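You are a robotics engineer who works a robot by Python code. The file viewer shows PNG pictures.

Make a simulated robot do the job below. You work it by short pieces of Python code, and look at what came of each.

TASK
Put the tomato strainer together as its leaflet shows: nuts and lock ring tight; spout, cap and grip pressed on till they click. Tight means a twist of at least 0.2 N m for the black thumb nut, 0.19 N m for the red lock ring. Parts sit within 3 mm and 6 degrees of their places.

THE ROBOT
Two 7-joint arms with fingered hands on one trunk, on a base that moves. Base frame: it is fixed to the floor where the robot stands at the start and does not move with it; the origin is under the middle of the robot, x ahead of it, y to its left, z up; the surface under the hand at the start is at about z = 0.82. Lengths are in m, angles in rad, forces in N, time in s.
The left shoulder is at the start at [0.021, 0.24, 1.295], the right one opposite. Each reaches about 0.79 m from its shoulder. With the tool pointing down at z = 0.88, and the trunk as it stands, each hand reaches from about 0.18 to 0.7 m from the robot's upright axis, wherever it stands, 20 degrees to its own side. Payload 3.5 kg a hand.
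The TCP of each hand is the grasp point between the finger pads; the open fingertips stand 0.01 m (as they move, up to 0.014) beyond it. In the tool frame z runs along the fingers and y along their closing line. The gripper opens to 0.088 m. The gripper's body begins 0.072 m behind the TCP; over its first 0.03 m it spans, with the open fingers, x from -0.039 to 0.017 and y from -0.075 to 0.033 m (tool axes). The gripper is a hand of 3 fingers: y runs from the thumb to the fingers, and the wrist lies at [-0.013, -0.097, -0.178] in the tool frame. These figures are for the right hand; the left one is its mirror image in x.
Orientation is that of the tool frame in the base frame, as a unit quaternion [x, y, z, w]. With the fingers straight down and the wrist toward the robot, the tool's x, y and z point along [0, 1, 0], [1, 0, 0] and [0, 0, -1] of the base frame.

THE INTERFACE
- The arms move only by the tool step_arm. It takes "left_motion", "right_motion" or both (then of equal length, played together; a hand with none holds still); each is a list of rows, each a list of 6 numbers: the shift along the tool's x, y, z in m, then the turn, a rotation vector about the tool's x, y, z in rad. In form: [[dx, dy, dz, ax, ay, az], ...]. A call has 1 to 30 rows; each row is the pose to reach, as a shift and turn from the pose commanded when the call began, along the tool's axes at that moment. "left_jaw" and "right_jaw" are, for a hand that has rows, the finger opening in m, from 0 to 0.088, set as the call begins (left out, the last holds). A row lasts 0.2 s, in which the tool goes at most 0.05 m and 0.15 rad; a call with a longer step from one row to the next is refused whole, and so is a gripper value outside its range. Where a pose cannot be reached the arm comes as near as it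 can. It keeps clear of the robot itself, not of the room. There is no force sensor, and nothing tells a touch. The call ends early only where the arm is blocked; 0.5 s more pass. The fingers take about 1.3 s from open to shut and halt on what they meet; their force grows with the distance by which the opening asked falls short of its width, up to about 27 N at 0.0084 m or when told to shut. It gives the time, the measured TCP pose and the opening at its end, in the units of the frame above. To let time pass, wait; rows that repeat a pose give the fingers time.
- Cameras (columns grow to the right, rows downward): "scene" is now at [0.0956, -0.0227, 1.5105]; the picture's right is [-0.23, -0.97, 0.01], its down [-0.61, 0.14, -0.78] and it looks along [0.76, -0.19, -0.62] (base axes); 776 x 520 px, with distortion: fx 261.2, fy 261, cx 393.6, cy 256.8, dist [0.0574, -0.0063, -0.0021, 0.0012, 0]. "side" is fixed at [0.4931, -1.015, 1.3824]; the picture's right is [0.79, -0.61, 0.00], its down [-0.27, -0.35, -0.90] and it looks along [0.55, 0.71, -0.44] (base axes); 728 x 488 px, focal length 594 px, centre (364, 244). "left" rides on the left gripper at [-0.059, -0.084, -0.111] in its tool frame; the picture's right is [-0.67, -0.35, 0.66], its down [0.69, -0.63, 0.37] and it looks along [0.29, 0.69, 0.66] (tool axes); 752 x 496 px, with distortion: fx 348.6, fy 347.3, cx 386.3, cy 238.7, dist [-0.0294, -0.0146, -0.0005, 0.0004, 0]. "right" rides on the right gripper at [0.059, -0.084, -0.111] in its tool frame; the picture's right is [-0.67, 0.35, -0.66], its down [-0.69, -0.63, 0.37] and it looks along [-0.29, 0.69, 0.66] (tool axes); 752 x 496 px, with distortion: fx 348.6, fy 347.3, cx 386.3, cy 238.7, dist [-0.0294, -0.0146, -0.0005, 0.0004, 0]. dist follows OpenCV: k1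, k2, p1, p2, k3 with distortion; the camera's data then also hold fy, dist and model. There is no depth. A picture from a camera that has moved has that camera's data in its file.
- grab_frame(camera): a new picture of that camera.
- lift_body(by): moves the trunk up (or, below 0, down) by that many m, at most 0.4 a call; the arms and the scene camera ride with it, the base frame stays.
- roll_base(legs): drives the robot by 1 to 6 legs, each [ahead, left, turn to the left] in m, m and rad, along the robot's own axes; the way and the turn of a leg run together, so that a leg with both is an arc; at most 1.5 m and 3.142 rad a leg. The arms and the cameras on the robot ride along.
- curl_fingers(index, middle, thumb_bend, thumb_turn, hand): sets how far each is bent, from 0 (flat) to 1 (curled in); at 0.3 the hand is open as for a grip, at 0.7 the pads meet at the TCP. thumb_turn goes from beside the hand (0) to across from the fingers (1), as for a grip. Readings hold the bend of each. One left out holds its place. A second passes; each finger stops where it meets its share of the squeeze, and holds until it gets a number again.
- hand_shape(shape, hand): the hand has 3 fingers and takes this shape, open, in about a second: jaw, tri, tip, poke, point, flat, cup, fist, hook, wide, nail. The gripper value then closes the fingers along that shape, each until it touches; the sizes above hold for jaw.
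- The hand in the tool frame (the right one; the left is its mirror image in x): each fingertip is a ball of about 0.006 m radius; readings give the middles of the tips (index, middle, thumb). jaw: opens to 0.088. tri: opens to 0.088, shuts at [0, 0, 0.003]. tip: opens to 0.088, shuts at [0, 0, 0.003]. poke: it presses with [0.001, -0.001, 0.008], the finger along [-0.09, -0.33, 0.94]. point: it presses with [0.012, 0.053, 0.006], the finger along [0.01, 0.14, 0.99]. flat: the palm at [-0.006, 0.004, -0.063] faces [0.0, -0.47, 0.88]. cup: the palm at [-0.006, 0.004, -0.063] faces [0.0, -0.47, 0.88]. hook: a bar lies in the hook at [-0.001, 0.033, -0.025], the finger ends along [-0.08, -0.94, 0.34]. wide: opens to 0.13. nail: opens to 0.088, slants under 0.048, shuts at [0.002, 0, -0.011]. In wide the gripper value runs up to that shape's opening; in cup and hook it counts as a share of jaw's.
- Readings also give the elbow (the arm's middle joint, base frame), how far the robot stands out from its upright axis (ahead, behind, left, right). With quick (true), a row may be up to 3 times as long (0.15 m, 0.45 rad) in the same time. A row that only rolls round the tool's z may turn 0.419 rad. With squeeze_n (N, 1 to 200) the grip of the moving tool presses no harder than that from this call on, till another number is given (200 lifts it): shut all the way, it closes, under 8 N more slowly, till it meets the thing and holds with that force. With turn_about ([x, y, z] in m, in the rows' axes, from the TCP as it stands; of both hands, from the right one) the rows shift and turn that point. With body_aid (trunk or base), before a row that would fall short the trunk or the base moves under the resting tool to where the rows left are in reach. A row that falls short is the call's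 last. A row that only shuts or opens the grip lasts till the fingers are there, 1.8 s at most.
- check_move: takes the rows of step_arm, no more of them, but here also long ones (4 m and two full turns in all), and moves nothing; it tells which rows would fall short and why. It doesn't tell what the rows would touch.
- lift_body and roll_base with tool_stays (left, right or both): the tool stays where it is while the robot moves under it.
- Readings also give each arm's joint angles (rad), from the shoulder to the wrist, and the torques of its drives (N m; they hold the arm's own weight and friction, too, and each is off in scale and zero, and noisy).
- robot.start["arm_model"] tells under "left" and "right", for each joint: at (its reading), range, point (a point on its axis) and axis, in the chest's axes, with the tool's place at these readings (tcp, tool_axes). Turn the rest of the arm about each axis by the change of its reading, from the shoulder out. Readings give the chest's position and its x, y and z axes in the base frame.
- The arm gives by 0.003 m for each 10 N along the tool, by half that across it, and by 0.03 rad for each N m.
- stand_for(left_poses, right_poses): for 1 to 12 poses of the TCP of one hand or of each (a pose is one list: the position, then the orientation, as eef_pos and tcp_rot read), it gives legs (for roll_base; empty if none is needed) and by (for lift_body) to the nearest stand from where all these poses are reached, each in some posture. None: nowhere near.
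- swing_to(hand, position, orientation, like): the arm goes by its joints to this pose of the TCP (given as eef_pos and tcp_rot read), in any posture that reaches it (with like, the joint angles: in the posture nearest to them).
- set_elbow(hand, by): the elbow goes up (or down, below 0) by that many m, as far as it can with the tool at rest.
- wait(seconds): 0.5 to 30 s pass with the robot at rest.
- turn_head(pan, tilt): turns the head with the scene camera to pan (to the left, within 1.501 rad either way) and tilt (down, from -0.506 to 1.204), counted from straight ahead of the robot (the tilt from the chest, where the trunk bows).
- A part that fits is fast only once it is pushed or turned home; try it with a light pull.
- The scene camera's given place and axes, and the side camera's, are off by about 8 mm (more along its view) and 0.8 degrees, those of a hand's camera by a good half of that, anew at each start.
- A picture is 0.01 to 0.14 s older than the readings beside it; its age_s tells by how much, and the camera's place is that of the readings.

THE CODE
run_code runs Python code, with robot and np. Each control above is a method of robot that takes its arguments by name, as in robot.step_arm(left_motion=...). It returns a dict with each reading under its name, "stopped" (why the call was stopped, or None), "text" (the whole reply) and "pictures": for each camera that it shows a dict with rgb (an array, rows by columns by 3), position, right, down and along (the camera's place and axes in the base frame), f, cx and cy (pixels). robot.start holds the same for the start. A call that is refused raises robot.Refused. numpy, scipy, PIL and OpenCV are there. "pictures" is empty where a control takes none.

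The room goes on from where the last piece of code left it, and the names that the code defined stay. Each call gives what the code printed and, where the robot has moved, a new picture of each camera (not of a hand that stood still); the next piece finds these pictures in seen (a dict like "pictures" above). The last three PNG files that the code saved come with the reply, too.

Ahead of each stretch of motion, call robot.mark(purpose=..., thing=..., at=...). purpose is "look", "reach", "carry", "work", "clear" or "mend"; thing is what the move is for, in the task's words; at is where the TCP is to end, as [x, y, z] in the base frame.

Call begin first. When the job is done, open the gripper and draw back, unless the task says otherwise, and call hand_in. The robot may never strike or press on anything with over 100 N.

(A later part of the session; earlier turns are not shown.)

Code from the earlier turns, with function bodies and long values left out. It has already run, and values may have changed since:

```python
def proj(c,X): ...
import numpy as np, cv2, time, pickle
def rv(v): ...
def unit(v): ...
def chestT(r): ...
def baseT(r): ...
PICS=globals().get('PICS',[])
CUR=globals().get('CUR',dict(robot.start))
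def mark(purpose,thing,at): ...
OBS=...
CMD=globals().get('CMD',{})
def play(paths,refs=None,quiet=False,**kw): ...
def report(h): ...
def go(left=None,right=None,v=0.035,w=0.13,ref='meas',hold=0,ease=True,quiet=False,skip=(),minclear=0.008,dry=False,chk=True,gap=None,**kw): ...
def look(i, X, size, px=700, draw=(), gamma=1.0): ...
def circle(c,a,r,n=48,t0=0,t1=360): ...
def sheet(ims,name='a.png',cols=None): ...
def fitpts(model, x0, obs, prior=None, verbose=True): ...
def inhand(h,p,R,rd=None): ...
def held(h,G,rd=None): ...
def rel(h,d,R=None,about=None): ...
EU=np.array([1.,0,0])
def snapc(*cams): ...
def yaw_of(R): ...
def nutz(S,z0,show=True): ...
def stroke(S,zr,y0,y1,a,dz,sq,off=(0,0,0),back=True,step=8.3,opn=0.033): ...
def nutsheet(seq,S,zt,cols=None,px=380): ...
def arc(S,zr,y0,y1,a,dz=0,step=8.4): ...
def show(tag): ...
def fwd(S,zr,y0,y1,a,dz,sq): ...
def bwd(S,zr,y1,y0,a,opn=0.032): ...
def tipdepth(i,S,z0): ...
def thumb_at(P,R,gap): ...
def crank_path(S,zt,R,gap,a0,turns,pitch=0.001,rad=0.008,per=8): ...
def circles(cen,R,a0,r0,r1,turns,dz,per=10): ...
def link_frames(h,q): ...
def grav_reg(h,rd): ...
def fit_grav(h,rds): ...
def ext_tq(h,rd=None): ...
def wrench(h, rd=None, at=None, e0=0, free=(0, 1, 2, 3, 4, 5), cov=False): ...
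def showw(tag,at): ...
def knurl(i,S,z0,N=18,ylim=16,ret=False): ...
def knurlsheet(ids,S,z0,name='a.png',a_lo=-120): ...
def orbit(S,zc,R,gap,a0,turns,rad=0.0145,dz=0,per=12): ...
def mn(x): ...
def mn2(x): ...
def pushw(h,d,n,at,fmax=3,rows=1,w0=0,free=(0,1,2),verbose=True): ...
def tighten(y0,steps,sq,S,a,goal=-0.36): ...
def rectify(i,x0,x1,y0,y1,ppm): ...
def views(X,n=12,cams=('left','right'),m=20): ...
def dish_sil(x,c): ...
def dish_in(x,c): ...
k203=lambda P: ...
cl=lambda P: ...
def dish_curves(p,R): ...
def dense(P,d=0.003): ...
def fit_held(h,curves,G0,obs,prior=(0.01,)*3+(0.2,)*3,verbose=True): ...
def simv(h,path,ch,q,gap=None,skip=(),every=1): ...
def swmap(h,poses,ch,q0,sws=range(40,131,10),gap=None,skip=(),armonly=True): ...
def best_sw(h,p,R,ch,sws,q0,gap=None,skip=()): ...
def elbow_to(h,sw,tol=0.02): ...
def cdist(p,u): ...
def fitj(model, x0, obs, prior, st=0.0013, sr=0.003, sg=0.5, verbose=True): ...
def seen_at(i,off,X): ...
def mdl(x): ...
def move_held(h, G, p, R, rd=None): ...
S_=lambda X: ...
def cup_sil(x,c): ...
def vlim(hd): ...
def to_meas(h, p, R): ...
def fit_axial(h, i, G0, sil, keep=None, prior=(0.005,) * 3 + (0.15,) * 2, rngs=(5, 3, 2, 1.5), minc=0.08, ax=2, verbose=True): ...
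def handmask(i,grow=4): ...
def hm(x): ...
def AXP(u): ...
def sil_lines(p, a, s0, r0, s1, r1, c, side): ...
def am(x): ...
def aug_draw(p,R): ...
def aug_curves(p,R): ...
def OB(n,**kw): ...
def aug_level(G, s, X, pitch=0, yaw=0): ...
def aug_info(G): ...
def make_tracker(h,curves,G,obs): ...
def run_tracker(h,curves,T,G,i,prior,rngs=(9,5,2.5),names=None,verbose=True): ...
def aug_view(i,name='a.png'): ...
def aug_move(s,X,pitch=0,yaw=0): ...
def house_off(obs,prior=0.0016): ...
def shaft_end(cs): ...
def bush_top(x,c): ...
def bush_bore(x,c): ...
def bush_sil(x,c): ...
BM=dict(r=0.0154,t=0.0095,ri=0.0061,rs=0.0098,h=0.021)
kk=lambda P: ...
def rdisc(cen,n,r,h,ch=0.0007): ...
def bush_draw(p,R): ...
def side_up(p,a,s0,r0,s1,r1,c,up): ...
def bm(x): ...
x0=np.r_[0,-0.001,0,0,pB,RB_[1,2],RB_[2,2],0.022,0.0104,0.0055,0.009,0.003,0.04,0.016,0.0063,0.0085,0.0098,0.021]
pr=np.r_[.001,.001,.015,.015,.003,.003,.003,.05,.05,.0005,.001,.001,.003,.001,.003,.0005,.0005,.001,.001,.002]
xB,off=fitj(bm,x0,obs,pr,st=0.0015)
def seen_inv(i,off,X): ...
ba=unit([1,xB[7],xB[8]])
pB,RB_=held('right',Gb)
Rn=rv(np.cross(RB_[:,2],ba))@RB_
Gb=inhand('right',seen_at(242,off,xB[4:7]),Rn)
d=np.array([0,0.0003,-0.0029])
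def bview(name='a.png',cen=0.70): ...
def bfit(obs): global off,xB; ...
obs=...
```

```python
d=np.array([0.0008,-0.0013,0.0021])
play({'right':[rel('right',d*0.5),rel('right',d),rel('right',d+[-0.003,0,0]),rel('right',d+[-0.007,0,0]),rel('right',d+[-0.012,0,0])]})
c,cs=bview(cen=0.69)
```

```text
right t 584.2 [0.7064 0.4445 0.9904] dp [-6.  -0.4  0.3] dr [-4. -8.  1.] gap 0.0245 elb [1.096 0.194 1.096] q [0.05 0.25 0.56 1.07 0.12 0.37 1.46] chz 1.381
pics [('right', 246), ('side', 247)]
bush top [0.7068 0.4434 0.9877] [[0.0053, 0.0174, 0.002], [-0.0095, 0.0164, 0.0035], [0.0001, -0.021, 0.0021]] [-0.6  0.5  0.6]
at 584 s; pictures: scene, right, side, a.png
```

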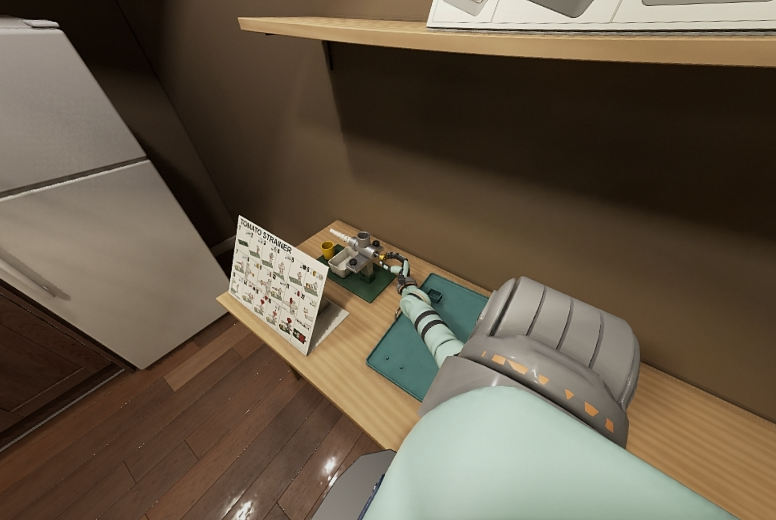

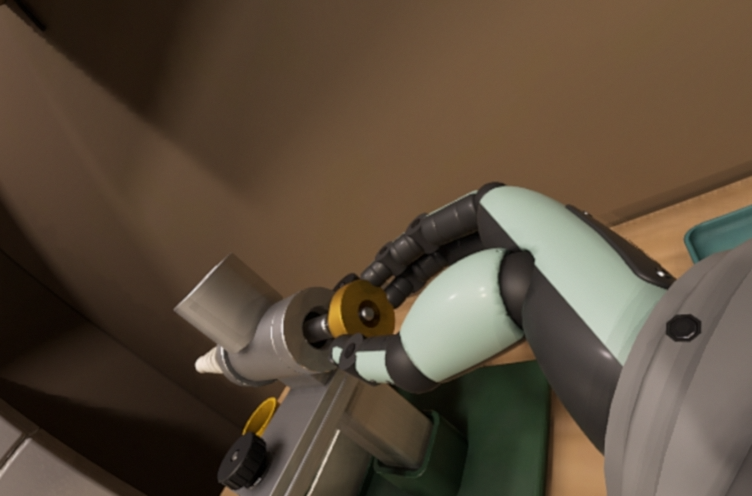

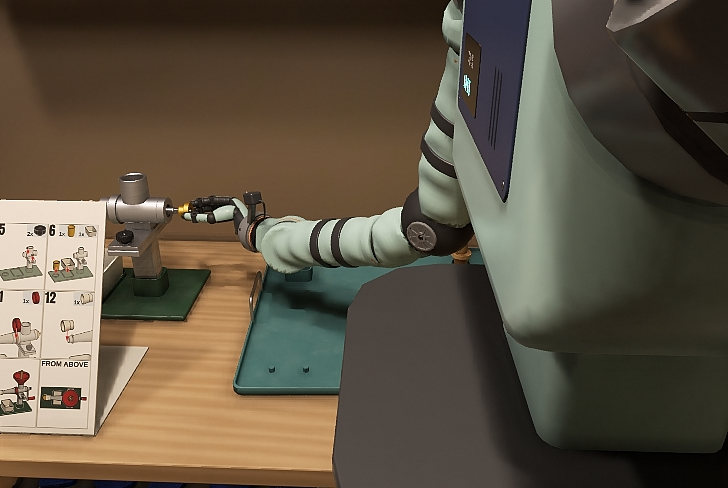

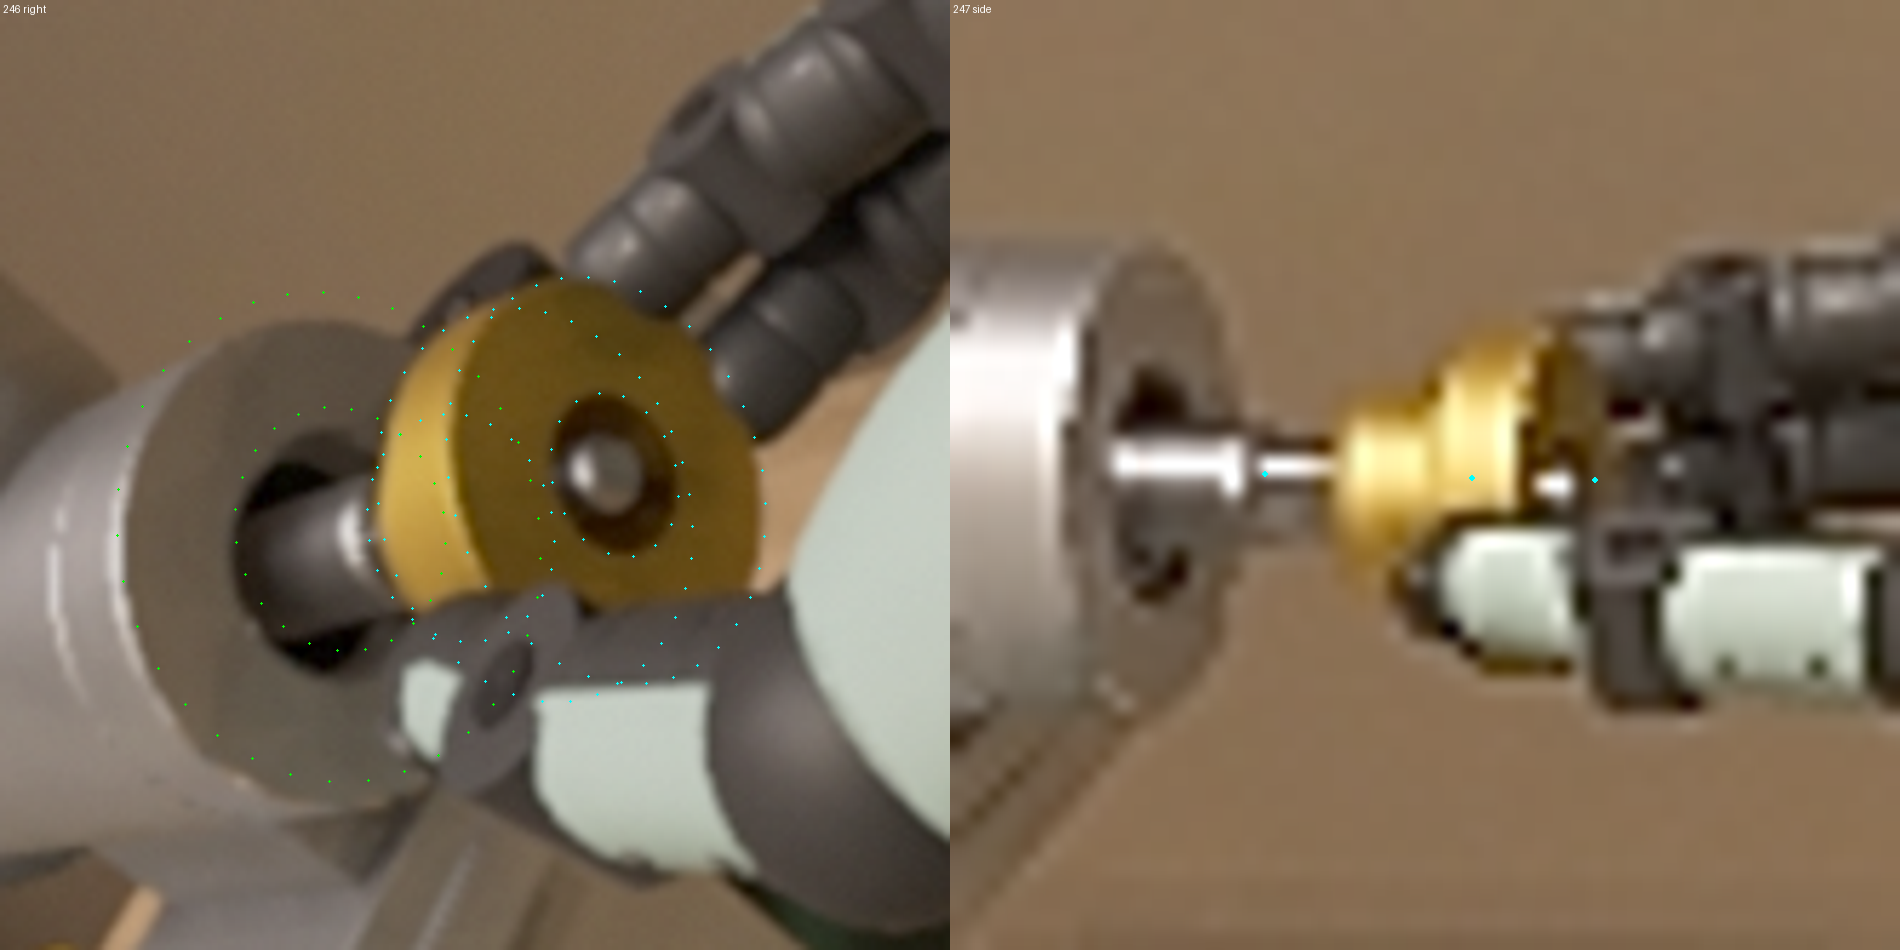

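```python
mark('work','brass bushing',AXP(0.679))
w0=wrench('right',free=(0,1,2))[:3]
ok=pushw('right',[-0.0135,0,0.0002],3,None,fmax=3,w0=w0)
c,cs=bview(cen=0.685)
```

```text
0 moved [-4.1  0.   2.1] F [ 0.9 -0.   0. ] gap 0.0245
1 moved [-9.5  1.8 -0.3] F [ 0.5 -0.  -0.2] gap 0.0245
2 moved [-15.7   2.1   0.1] F [ 0.7  0.4 -0.7] gap 0.0245
pics [('right', 248), ('side', 249)]
bush top [0.6923 0.4464 0.9874] [[0.0053, 0.0174, 0.002], [-0.0095, 0.0164, 0.0035], [0.0012, -0.0207, 0.002]] [ 0.   0.9 -0.1]
at 586 s; pictures: scene, right, side, a.png
```

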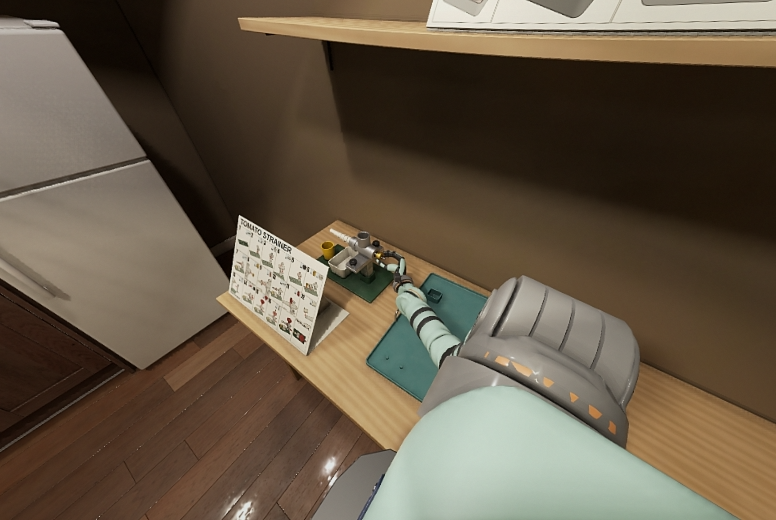

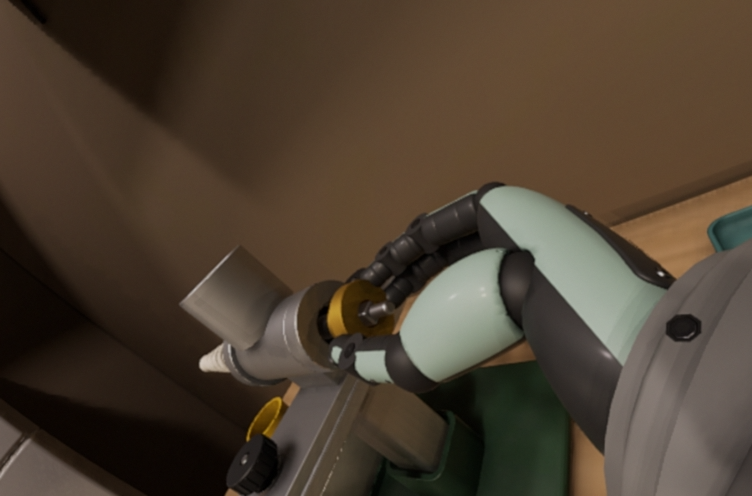

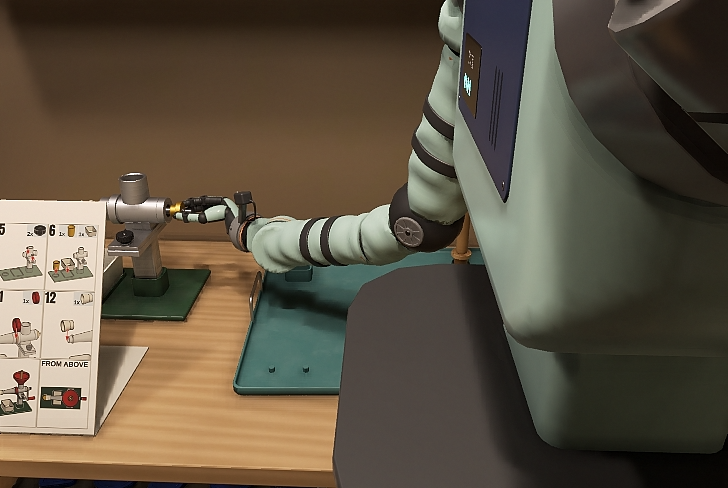

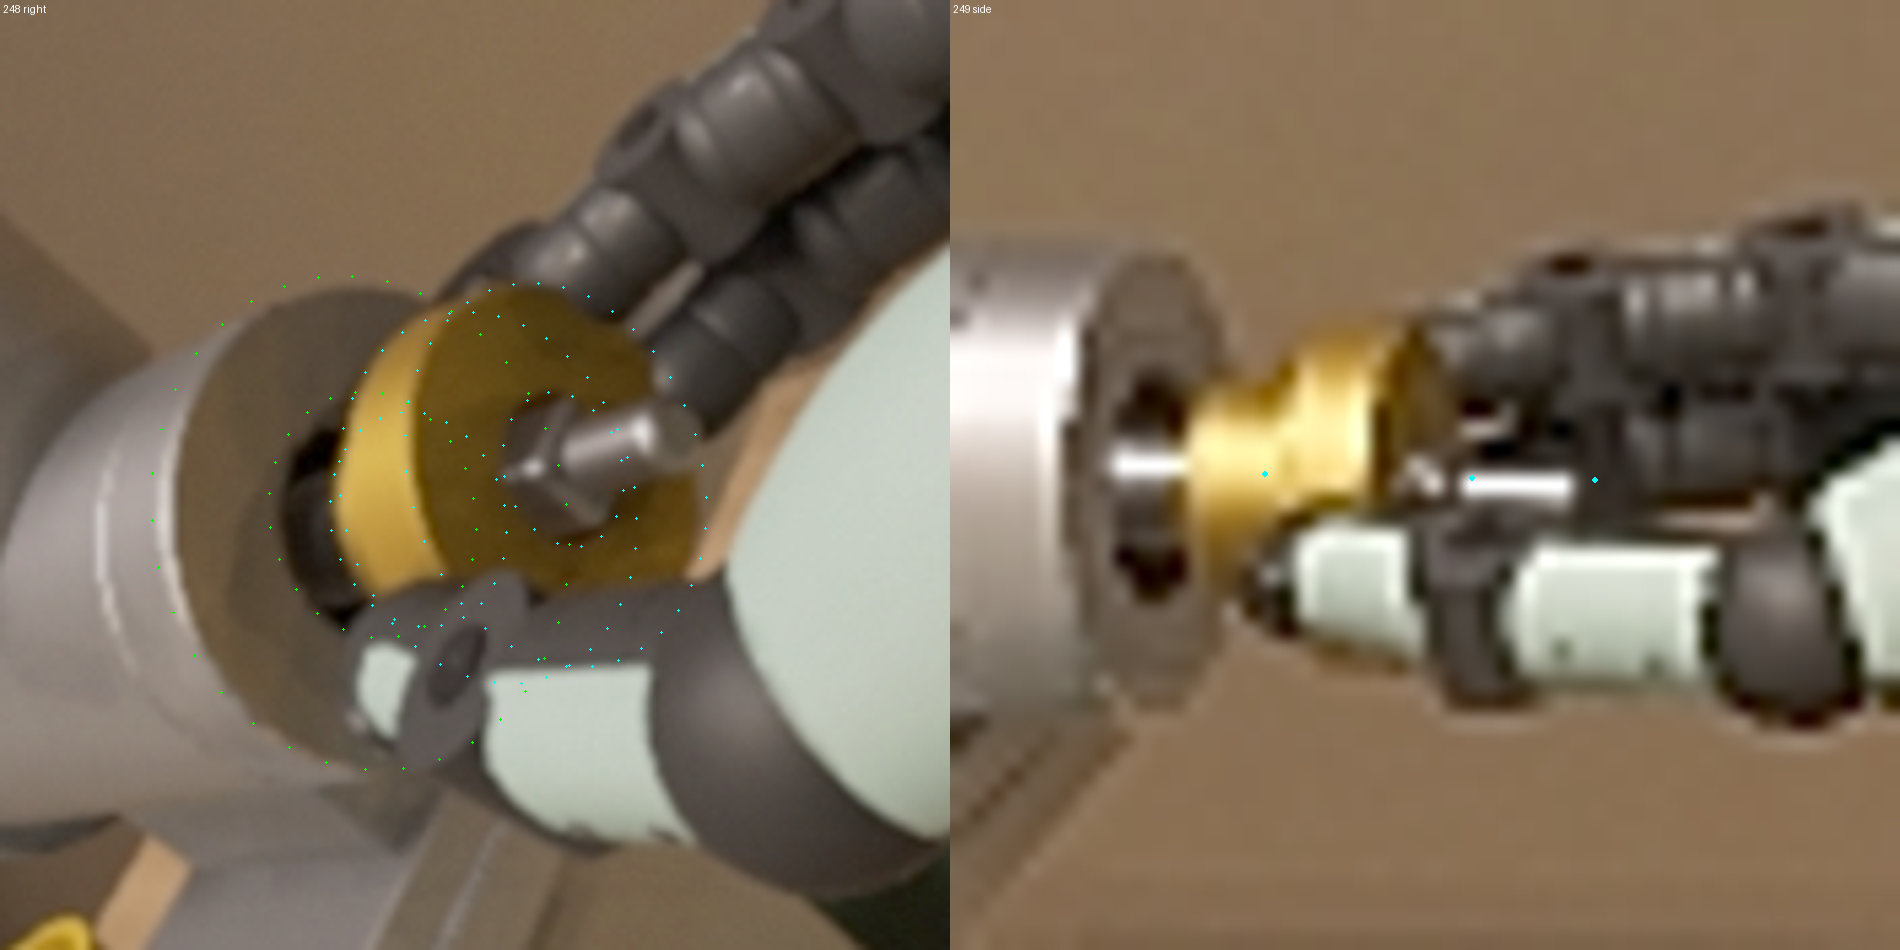

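```python
ok=pushw('right',[-0.018,0,0.0002],6,None,fmax=5,w0=w0)
c,cs=bview(cen=0.68)
```

```text
0 moved [-2.2 -1.4  2.4] F [ 0.1  1.  -0.6] gap 0.0225
1 moved [-4.9 -0.6  1.5] F [-0.9  0.9 -0.5] gap 0.0237
2 moved [-7.4 -1.7  0.5] F [ 1.6 -0.6 -0.5] gap 0.0237
3 moved [-12.3  -1.5  -0. ] F [ 0.3 -0.4 -0.5] gap 0.0237
4 moved [-13.7  -0.6   1.5] F [-2.4  0.2 -1.9] gap 0.0237
5 moved [-15.6  -1.6   1.1] F [-4.   0.1 -1.1] gap 0.024
pics [('right', 250), ('side', 251)]
bush top [0.6766 0.445  0.9891] [[0.0063, 0.0171, 0.0041], [-0.0086, 0.0167, 0.0034], [0.0009, -0.021, 0.0016]] [-4.6  0.6 -0.5]
at 590 s; pictures: scene, right, side, a.png
```

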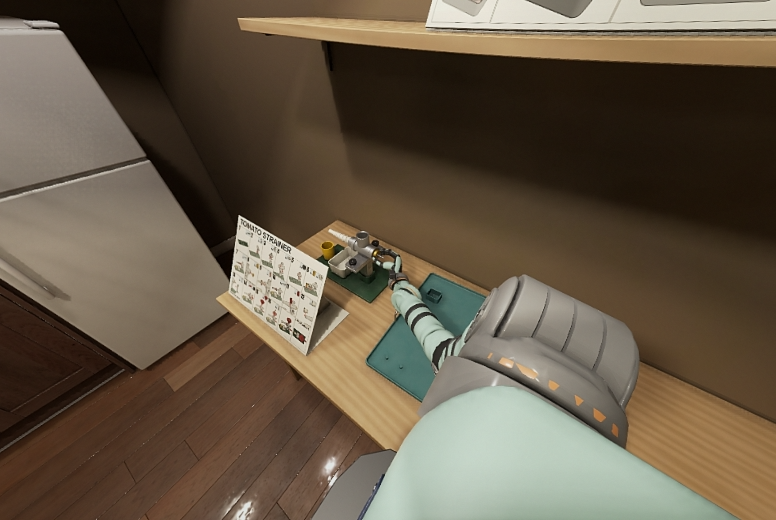

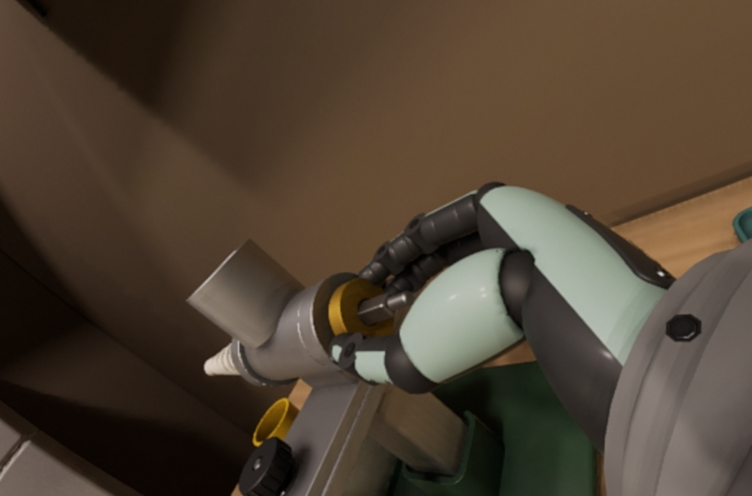

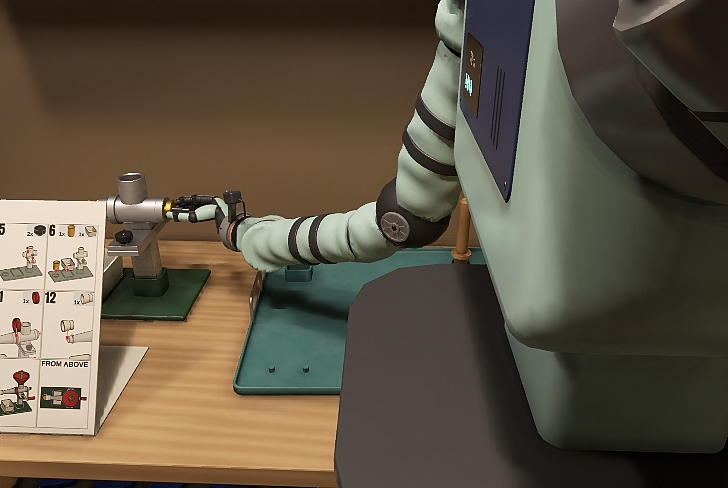

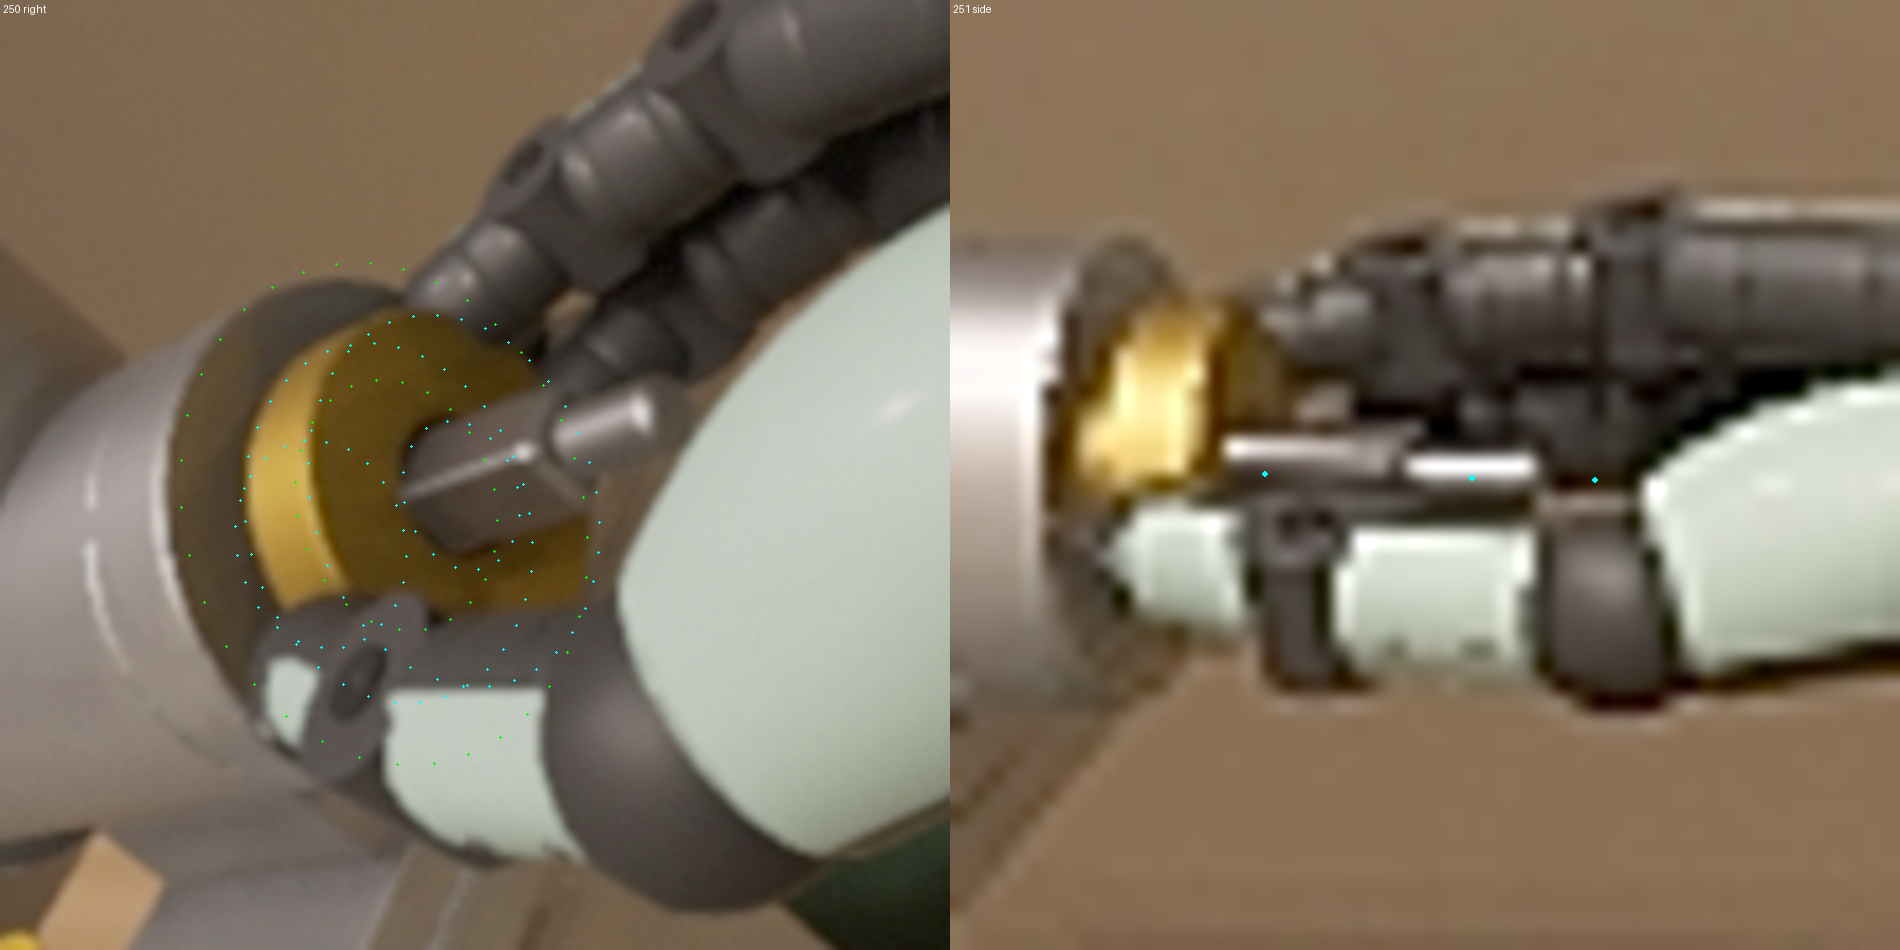

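```python
p,R=CMD['right']
play({'right':[(p,R)]*2+[(p+[0.006,0,0],R),(p+[0.019,0,0],R)]},right_jaw=0.042)
c,cs=bview(cen=0.68)
```

```text
right t 591.7 [0.6936 0.4465 0.9897] dp [-6.3  1.6 -0.8] dr [-2. -9.  2.] gap 0.0433 elb [1.084 0.195 1.098] q [0.09 0.26 0.56 1.02 0.12 0.38 1.44] chz 1.380
pics [('right', 252), ('side', 253)]
bush top [0.6942 0.4449 0.989 ] [[0.0051, 0.0272, 0.0033], [-0.0089, 0.0266, 0.0033], [0.0003, -0.0282, 0.0023]] [-0.9  0.7  0.3]
at 592 s; pictures: scene, right, side, a.png
```

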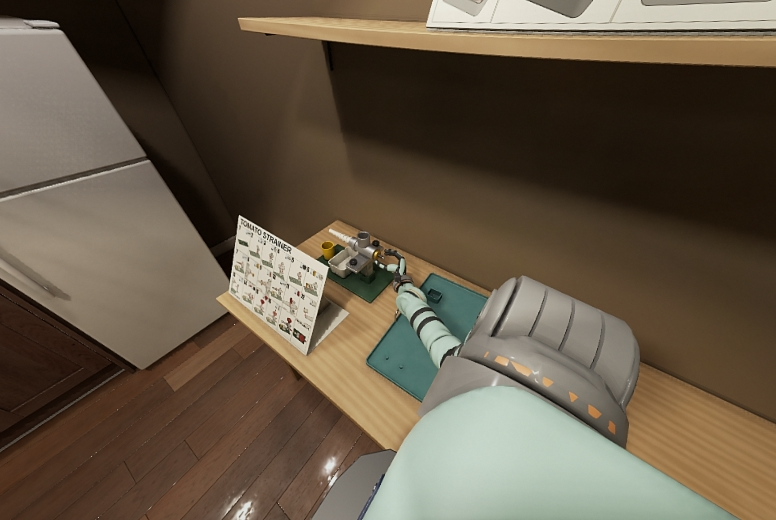

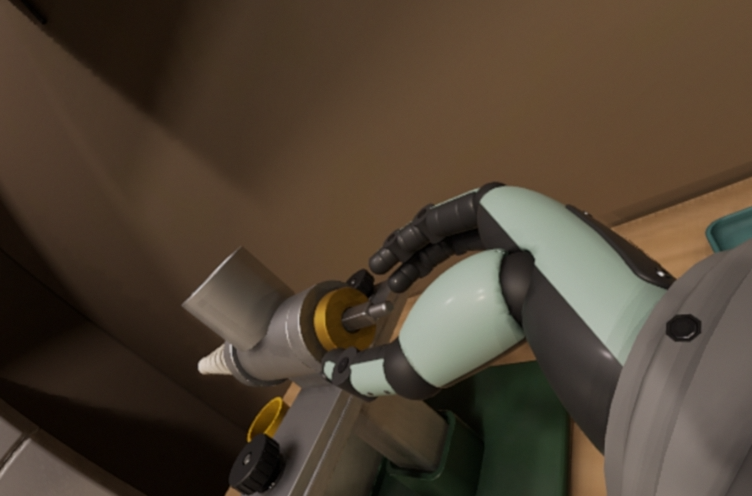

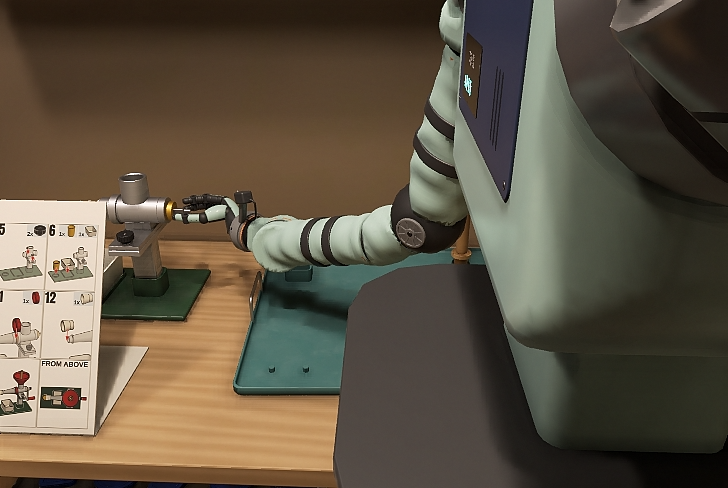

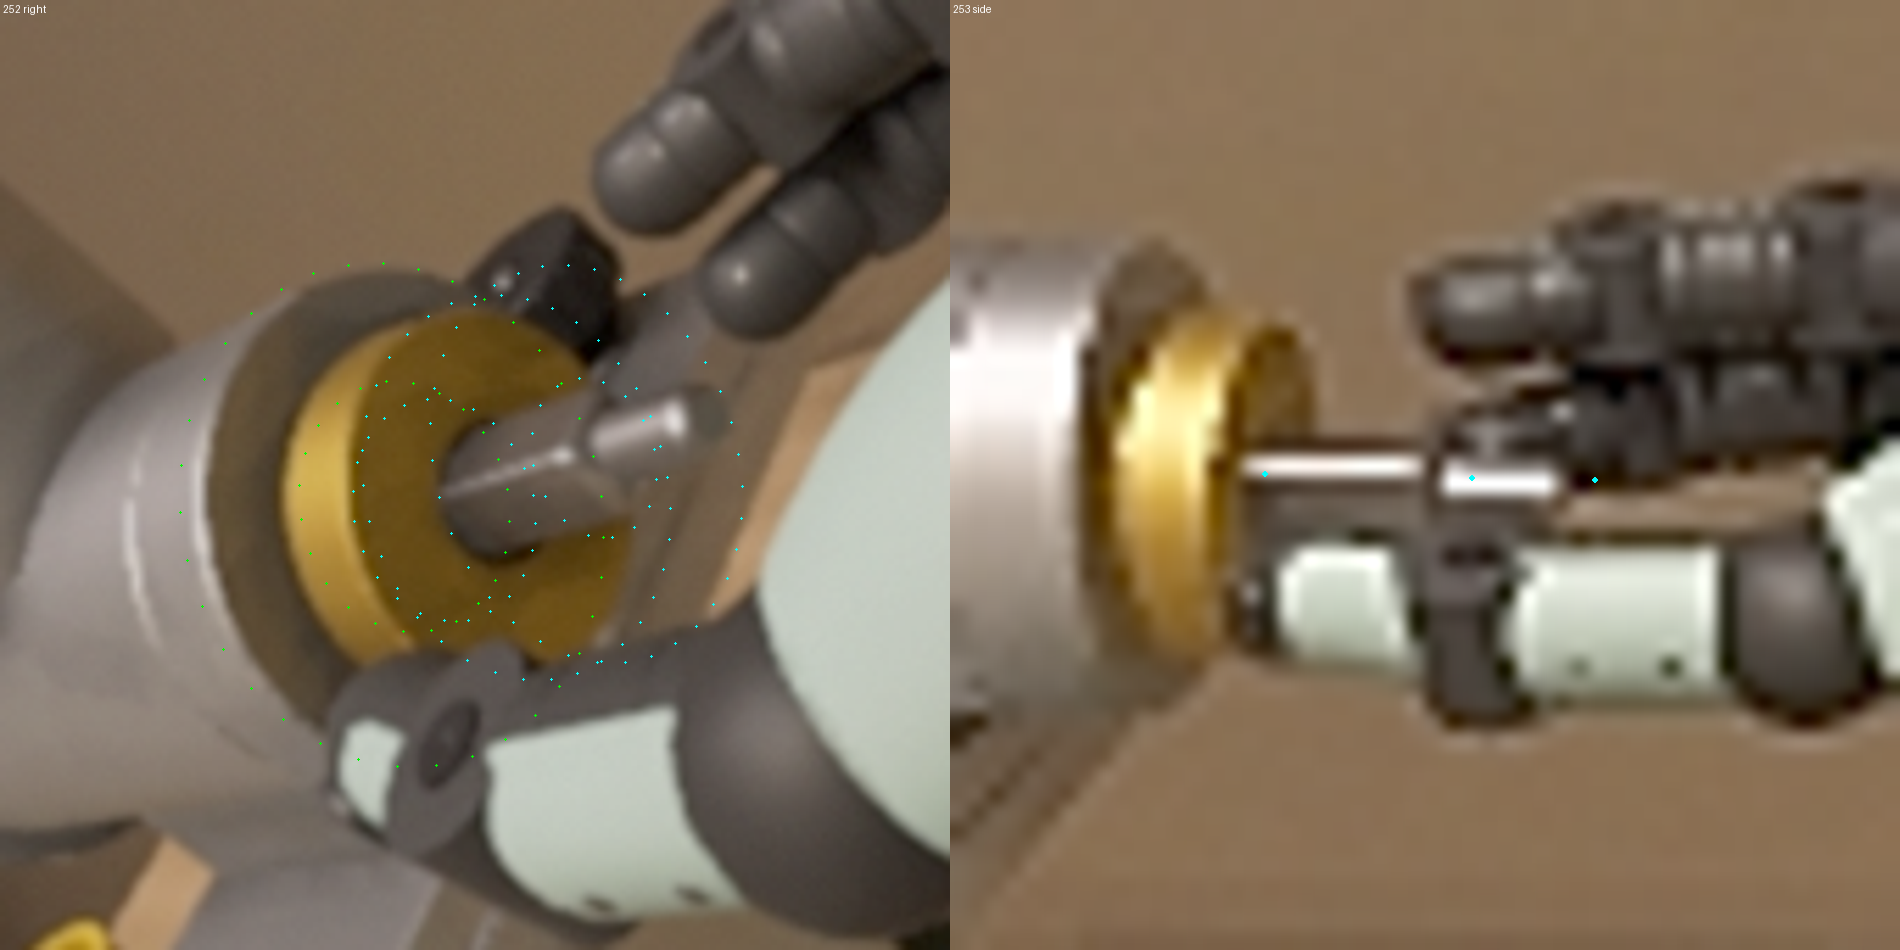

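```python
obs=OB('a',rf=[(290,297),(222,400),(208,500),(240,645),(310,728),(380,272),(450,285)],bu=[(330,362),(290,440),(284,510),(310,610),(355,665)],bt=[(460,311),(390,350),(355,440),(355,530),(385,620),(560,345),(630,530),(615,610)],
 bb=[(440,480),(460,430),(460,540),(505,563)],pe=[(731,410),(700,385),(715,440)])
def m(x):
    H=x[:3]; C=lambda u,r,o=(0,0):cl(circle(H+[u,o[0],o[1]],EU,r,60))
    return dict(rf=C(0,0.0221),bu=C(x[3],0.0158,x[6:8]),bt=C(x[3]+x[4],0.0155,x[6:8]),bb=C(x[3]+x[4],0.0064,x[6:8]),pe=C(x[5],0.0026,x[6:8]))
x=fitpts(m,[*AXP(0.6694),0.002,0.009,0.04,0,0],obs,prior=[.003,.003,.003,.005,.002,.005,.0004,.0004])
```

```text
fit [ 0.6676  0.4468  0.9879  0.0012  0.0097  0.0379  0.     -0.0002] sd [0.88 0.45 0.25 0.7  0.33 0.68 0.33 0.24] res [ 1.4 -0.1 -0.9  0.2  0.2  0.2 -0.4  1.2 -0.3 -0.7  0.2  0.6  0.4 -0.1 -1.4 -0.4  2.  -0.2 -1.6 -0.  -0.3 -0.5  0.1 -0.  -0.1 -0.1 -2. ]
at 592 s; pictures: none, as the robot has not moved
```

```python
import inspect
print(snapc('right','side','scene'))
report('right')
print(baseT(CUR), chestT(CUR)[0] if isinstance(chestT(CUR),tuple) else chestT(CUR))
print(views(np.array([1.3124,0.4107,0.8308])))
for k,v in OBS.items(): print(k,v if not isinstance(v,np.ndarray) else v.round(3))
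ids=sorted(PICS.keys()) if isinstance(PICS,dict) else list(range(len(PICS)))
print(ids[-4:])
```

```text
0.6358, -0.0008], [-0.6358, -0.7718, -0.0001], [-0.0007, 0.0005, 1.0]], 'head pan, tilt': [-0.949, 0.75]}, 'id': 255, 'raw': (array([ 1.0269, -0.4678,  1.3824]), array([[ 0.9995,  0.0139, -0.0286],
       [ 0.0319, -0.4371,  0.8988],
       [ 0.    , -0.8993, -0.4373]]))}, {'position': array([ 1.1022, -0.0597,  1.5949]), 'right': array([0.8136, 0.5814, 0.0052]), 'down': array([ 0.4002, -0.5536, -0.7303]), 'along': array([-0.4217,  0.5963, -0.6831]), 'f': 261.2, 'cx': 393.6, 'cy': 256.8, 'fy': 261.0, 'dist': array([ 0.0574, -0.0063, -0.0021,  0.0012,  0.    ]), 'model': 'radial', 'age_s': 0.109, 'rgb': array([[[ 22,  14,   6],
        [ 20,  13,   6],
        [ 21,  13,   7],
        ...,
        [213, 208, 192],
        [213, 209, 193],
        [210, 206, 191]],

       [[ 23,  16,   7],
        [ 22,  14,   7],
        [ 22,  14,   7],
        ...,
        [211, 207, 191],
        [210, 205, 190],
        [211, 206, 191]],

       [[ 23,  15,   7],
        [ 22,  14,   6],
        [ 22,  14,   6],
        ...,
        [209, 205, 189],
        [211, 207, 191],
        [210, 206, 191]],

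       ...,

       [[ 75,  48,  31],
        [ 76,  49,  32],
        [ 74,  48,  30],
        ...,
        [157, 120,  78],
        [158, 121,  78],
        [160, 124,  80]],

       [[ 75,  49,  32],
        [ 76,  49,  32],
        [ 76,  50,  32],
        ...,
        [158, 121,  79],
        [157, 120,  77],
        [157, 121,  78]],

       [[ 75,  50,  32],
        [ 75,  49,  32],
        [ 75,  50,  31],
        ...,
        [158, 121,  79],
        [158, 120,  78],
        [157, 120,  78]]], shape=(520, 776, 3), dtype=uint8), 'cam': 'scene', 'rd': {'stopped': None, 't': 591.7, 'left_eef_pos': [0.2656, -0.7296, 1.2585], 'left_tcp_rot': [-0.353, 0.923, 0.152, 0.036], 'left_finger_gap': 0.0876, 'left_shape': 'jaw', 'left_bend': [0.3, 0.3, 0.3, 0.97], 'left_fingertips': [[-0.0047, 0.0495, 0.0019], [0.0097, 0.0496, 0.0035], [0.0001, -0.0502, 0.0009]], 'left_joint angles': [0.731, 1.403, -0.599, 2.129, 1.309, -1.075, 1.227], 'left_joint torques': [12.26, 10.67, 7.75, 0.0, -0.13, 0.16, -0.04], 'left_elbow': [0.3621, -1.1432, 1.3713], 'right_eef_pos': [0.8192326347484169, -0.09883329989378549, 0.9900369322868249], 'right_tcp_rot': [-0.23439289148125317, -0.6667548195726349, -0.23341546012573097, 0.6678436987604311], 'right_finger_gap': 0.0433, 'right_shape': 'wide', 'right_bend': [0.51, 0.51, 0.5, 1.0], 'right_fingertips': [[0.0051, 0.0272, 0.0033], [-0.0089, 0.0266, 0.0033], [0.0003, -0.0282, 0.0023]], 'right_joint angles': [0.094, 0.257, 0.559, 1.025, 0.12, 0.379, 1.443], 'right_joint torques': [5.74, 6.71, 0.58, 4.67, 0.05, 0.57, -0.05], 'right_elbow': [0.959, -0.5407, 1.0981], "right joints allow a turn about the tool's z of": [2.443, -0.524], 'trunk travel left (down, up)': [-0.455, 0.0], 'robot x, y, heading': [0.8001, -0.8366, 2.449], 'stands out': [0.542, 0.265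, 0.586, 0.637], 'chest position': [0.8224, -0.8545, 1.3798], 'chest axes': [[-0.7718, 0.6358, -0.0008], [-0.6358, -0.7718, -0.0001], [-0.0007, 0.0005, 1.0]], 'head pan, tilt': [-0.949, 0.75]}, 'id': 256, 'raw': (array([ 1.1052, -0.0609,  1.5899]), array([[ 0.8115,  0.3991, -0.4268],
       [ 0.5843, -0.5534,  0.5936],
       [ 0.0007, -0.7311, -0.6823]]))}]
right t 591.7 [0.6942 0.446  0.99  ] dp [-5.7  1.1 -0.5] dr [ -2. -10.   1.] gap 0.0433 elb [1.084 0.195 1.098] q [0.09 0.26 0.56 1.02 0.12 0.38 1.44] chz 1.380
[  1.1498  -0.1346 179.9174] [ 1.1783 -0.1342  1.3798]
[(1162, 91, 'r', 21, 109), (1063, 94, 'r', 31, 108), (926, 215, 'r', 33, 59), (815, 87, 'r', 49, 109), (385, 15, 'r', 18, 31), (384, 209, 'r', 10, -8), (341, 52, 'l', 23, 4), (331, 3, 'r', 19, 16)]
[91, 94, 215, 87, 15, 209, 52, 3]
table ('b', array([1.0025, 0.37  , 0.77  ]), array([0.7675, 0.31  , 0.05  ]), None)
wall ('b', array([0.5   , 0.7855, 1.25  ]), array([1.5   , 0.1145, 1.25  ]), None)
wallR ('b', array([ 1.9 , -0.5 ,  1.25]), array([0.1 , 1.5 , 1.25]), None)
leaflet ('b', array([0.457 , 0.1755, 0.9535]), array([0.212, 0.152, 0.004]), array([[ 1.   ,  0.   ,  0.   ],
       [ 0.   ,  0.5  , -0.866],
       [ 0.   ,  0.866,  0.5  ]]))
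tray ('b', array([1.11  , 0.4175, 0.8235]), array([0.31  , 0.2225, 0.0035]), None)
handleL ('b', array([0.8   , 0.415 , 0.8475]), array([0.005 , 0.055 , 0.0275]), None)
handleR ('b', array([1.4175, 0.415 , 0.8475]), array([0.0075, 0.055 , 0.0275]), None)
gbase ('b', array([0.535 , 0.4475, 0.825 ]), array([0.165 , 0.0825, 0.005 ]), None)
socket ('b', array([0.6175, 0.4525, 0.845 ]), array([0.0275, 0.0275, 0.015 ]), None)
spout ('c', [1.137, 0.467, 0.82], [1.137, 0.467, 0.864], 0.022)
screen ('c', [np.float64(1.3342080432889762), np.float64(0.2931124860127161), 0.82], [np.float64(1.3342080432889762), np.float64(0.2931124860127161), np.float64(0.9567890728246942)], 0.017)
grip ('c', [np.float64(1.3971166704189881), np.float64(0.25076817188475053), 0.82], [np.float64(1.3971166704189881), np.float64(0.25076817188475053), np.float64(0.8847793433768505)], 0.0115)
ring ('c', [np.float64(1.2509506572959972), np.float64(0.2522957355621875), 0.82], [np.float64(1.2509506572959972), np.float64(0.2522957355621875), np.float64(0.8454116276856406)], 0.032)
hopperA ('c', [1.306, 0.545, 0.912], [1.306, 0.545, 0.93], 0.069)
hopperB ('c', [1.306, 0.545, 0.82], [1.306, 0.545, 0.89], 0.04)
pusher ('c', [np.float64(1.1822176205789925), np.float64(0.5520046621451068), 0.82], [np.float64(1.1822176205789925), np.float64(0.5520046621451068), np.float64(0.9781370940069198)], 0.0115)
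pusherB ('c', [1.1812, 0.552, 0.82], [1.1812, 0.552, 0.868], 0.0195)
cap ('c', [1.088, 0.316, 0.82], [1.088, 0.316, 0.84], 0.011)
pin ('c', [1.223, 0.41, 0.82], [1.223, 0.41, 0.863], 0.004)
postP ('b', array([0.616 , 0.4455, 0.9483]), array([0.026 , 0.0775, 0.0073]), None)
postS ('b', array([0.616, 0.447, 0.886]), array([0.021, 0.016, 0.056]), None)
hTube ('c', array([0.556 , 0.4447, 0.99  ]), array([0.6684, 0.4447, 0.99  ]), 0.023)
hCollar ('c', array([0.5767, 0.4447, 0.99  ]), array([0.588 , 0.4447, 0.99  ]), 0.0255)
hNeck ('c', [0.617, 0.4447, 0.99], [0.617, 0.4447, 1.0464], 0.022)
screenB ('c', [np.float64(1.3342080432889762), np.float64(0.2931124860127161), 0.82], [np.float64(1.3342080432889762), np.float64(0.2931124860127161), 0.88], 0.025)
fridge ('b', array([-0.81, -0.3 ,  1.  ]), array([0.39, 0.6 , 1.  ]), None)
hopperM ('c', [1.306, 0.545, 0.885], [1.306, 0.545, 0.912], 0.06)
holder ('b', array([0.8775, 0.5175, 0.835 ]), array([0.0225, 0.0275, 0.015 ]), None)
nutF ('c', [np.float64(0.616), np.float64(0.507), 0.956], [np.float64(0.616), np.float64(0.507), 0.9735], 0.0131)
nutN ('c', [np.float64(0.6161), np.float64(0.3835), 0.956], [np.float64(0.6161), np.float64(0.3835), 0.9735], 0.0131)
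strut ('b', array([0.457 , 0.1875, 0.823 ]), array([0.21  , 0.0875, 0.003 ]), None)
dishA ('b', array([0.5088, 0.447 , 0.8595]), array([0.064 , 0.03  , 0.0265]), array([[ 0., -1.,  0.],
       [ 1.,  0.,  0.],
       [ 0.,  0.,  1.]]))
dishB ('b', array([0.5088, 0.447 , 0.8595]), array([0.051 , 0.043 , 0.0265]), array([[ 0., -1.,  0.],
       [ 1.,  0.,  0.],
       [ 0.,  0.,  1.]]))
dishC0 ('c', [np.float64(0.47880000000000006), np.float64(0.498), 0.833], [np.float64(0.47880000000000006), np.float64(0.498), 0.886], 0.013)
dishC1 ('c', [np.float64(0.4788), np.float64(0.396), 0.833], [np.float64(0.4788), np.float64(0.396), 0.886], 0.013)
dishC2 ('c', [np.float64(0.5388000000000001), np.float64(0.396), 0.833], [np.float64(0.5388000000000001), np.float64(0.396), 0.886], 0.013)
dishC3 ('c', [np.float64(0.5388000000000001), np.float64(0.498), 0.833], [np.float64(0.5388000000000001), np.float64(0.498), 0.886], 0.013)
cup ('c', [0.4075, 0.447, 0.83], [0.4075, 0.447, 0.899], 0.026)
augerT ('c', array([0.448 , 0.445 , 0.9905]), array([0.5   , 0.445 , 0.9905]), 0.0115)
augerM ('c', array([0.5   , 0.445 , 0.9905]), array([0.558 , 0.445 , 0.9905]), 0.0162)
shaft ('c', array([0.668 , 0.445 , 0.9905]), array([0.711 , 0.445 , 0.9905]), 0.005)
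[253, 254, 255, 256]
at 592 s; pictures: none, as the robot has not moved
```

```python
G=np.array([1.3124,0.4107,0.8308])
ims=[look(254,AXP(0.685),0.12,px=600),look(255,AXP(0.685),0.14,px=600),look(255,AXP(0.52),0.22,px=600),look(91,G,0.08,px=600),look(94,G,0.08,px=600),look(215,G,0.08,px=600)]
sheet(ims,'a.png',cols=3)
import os
print([f for f in os.listdir('.') if f.endswith('.png')])
```

```text
['a.png', 'c.png', 'b.png']
at 592 s; pictures: a.png
```

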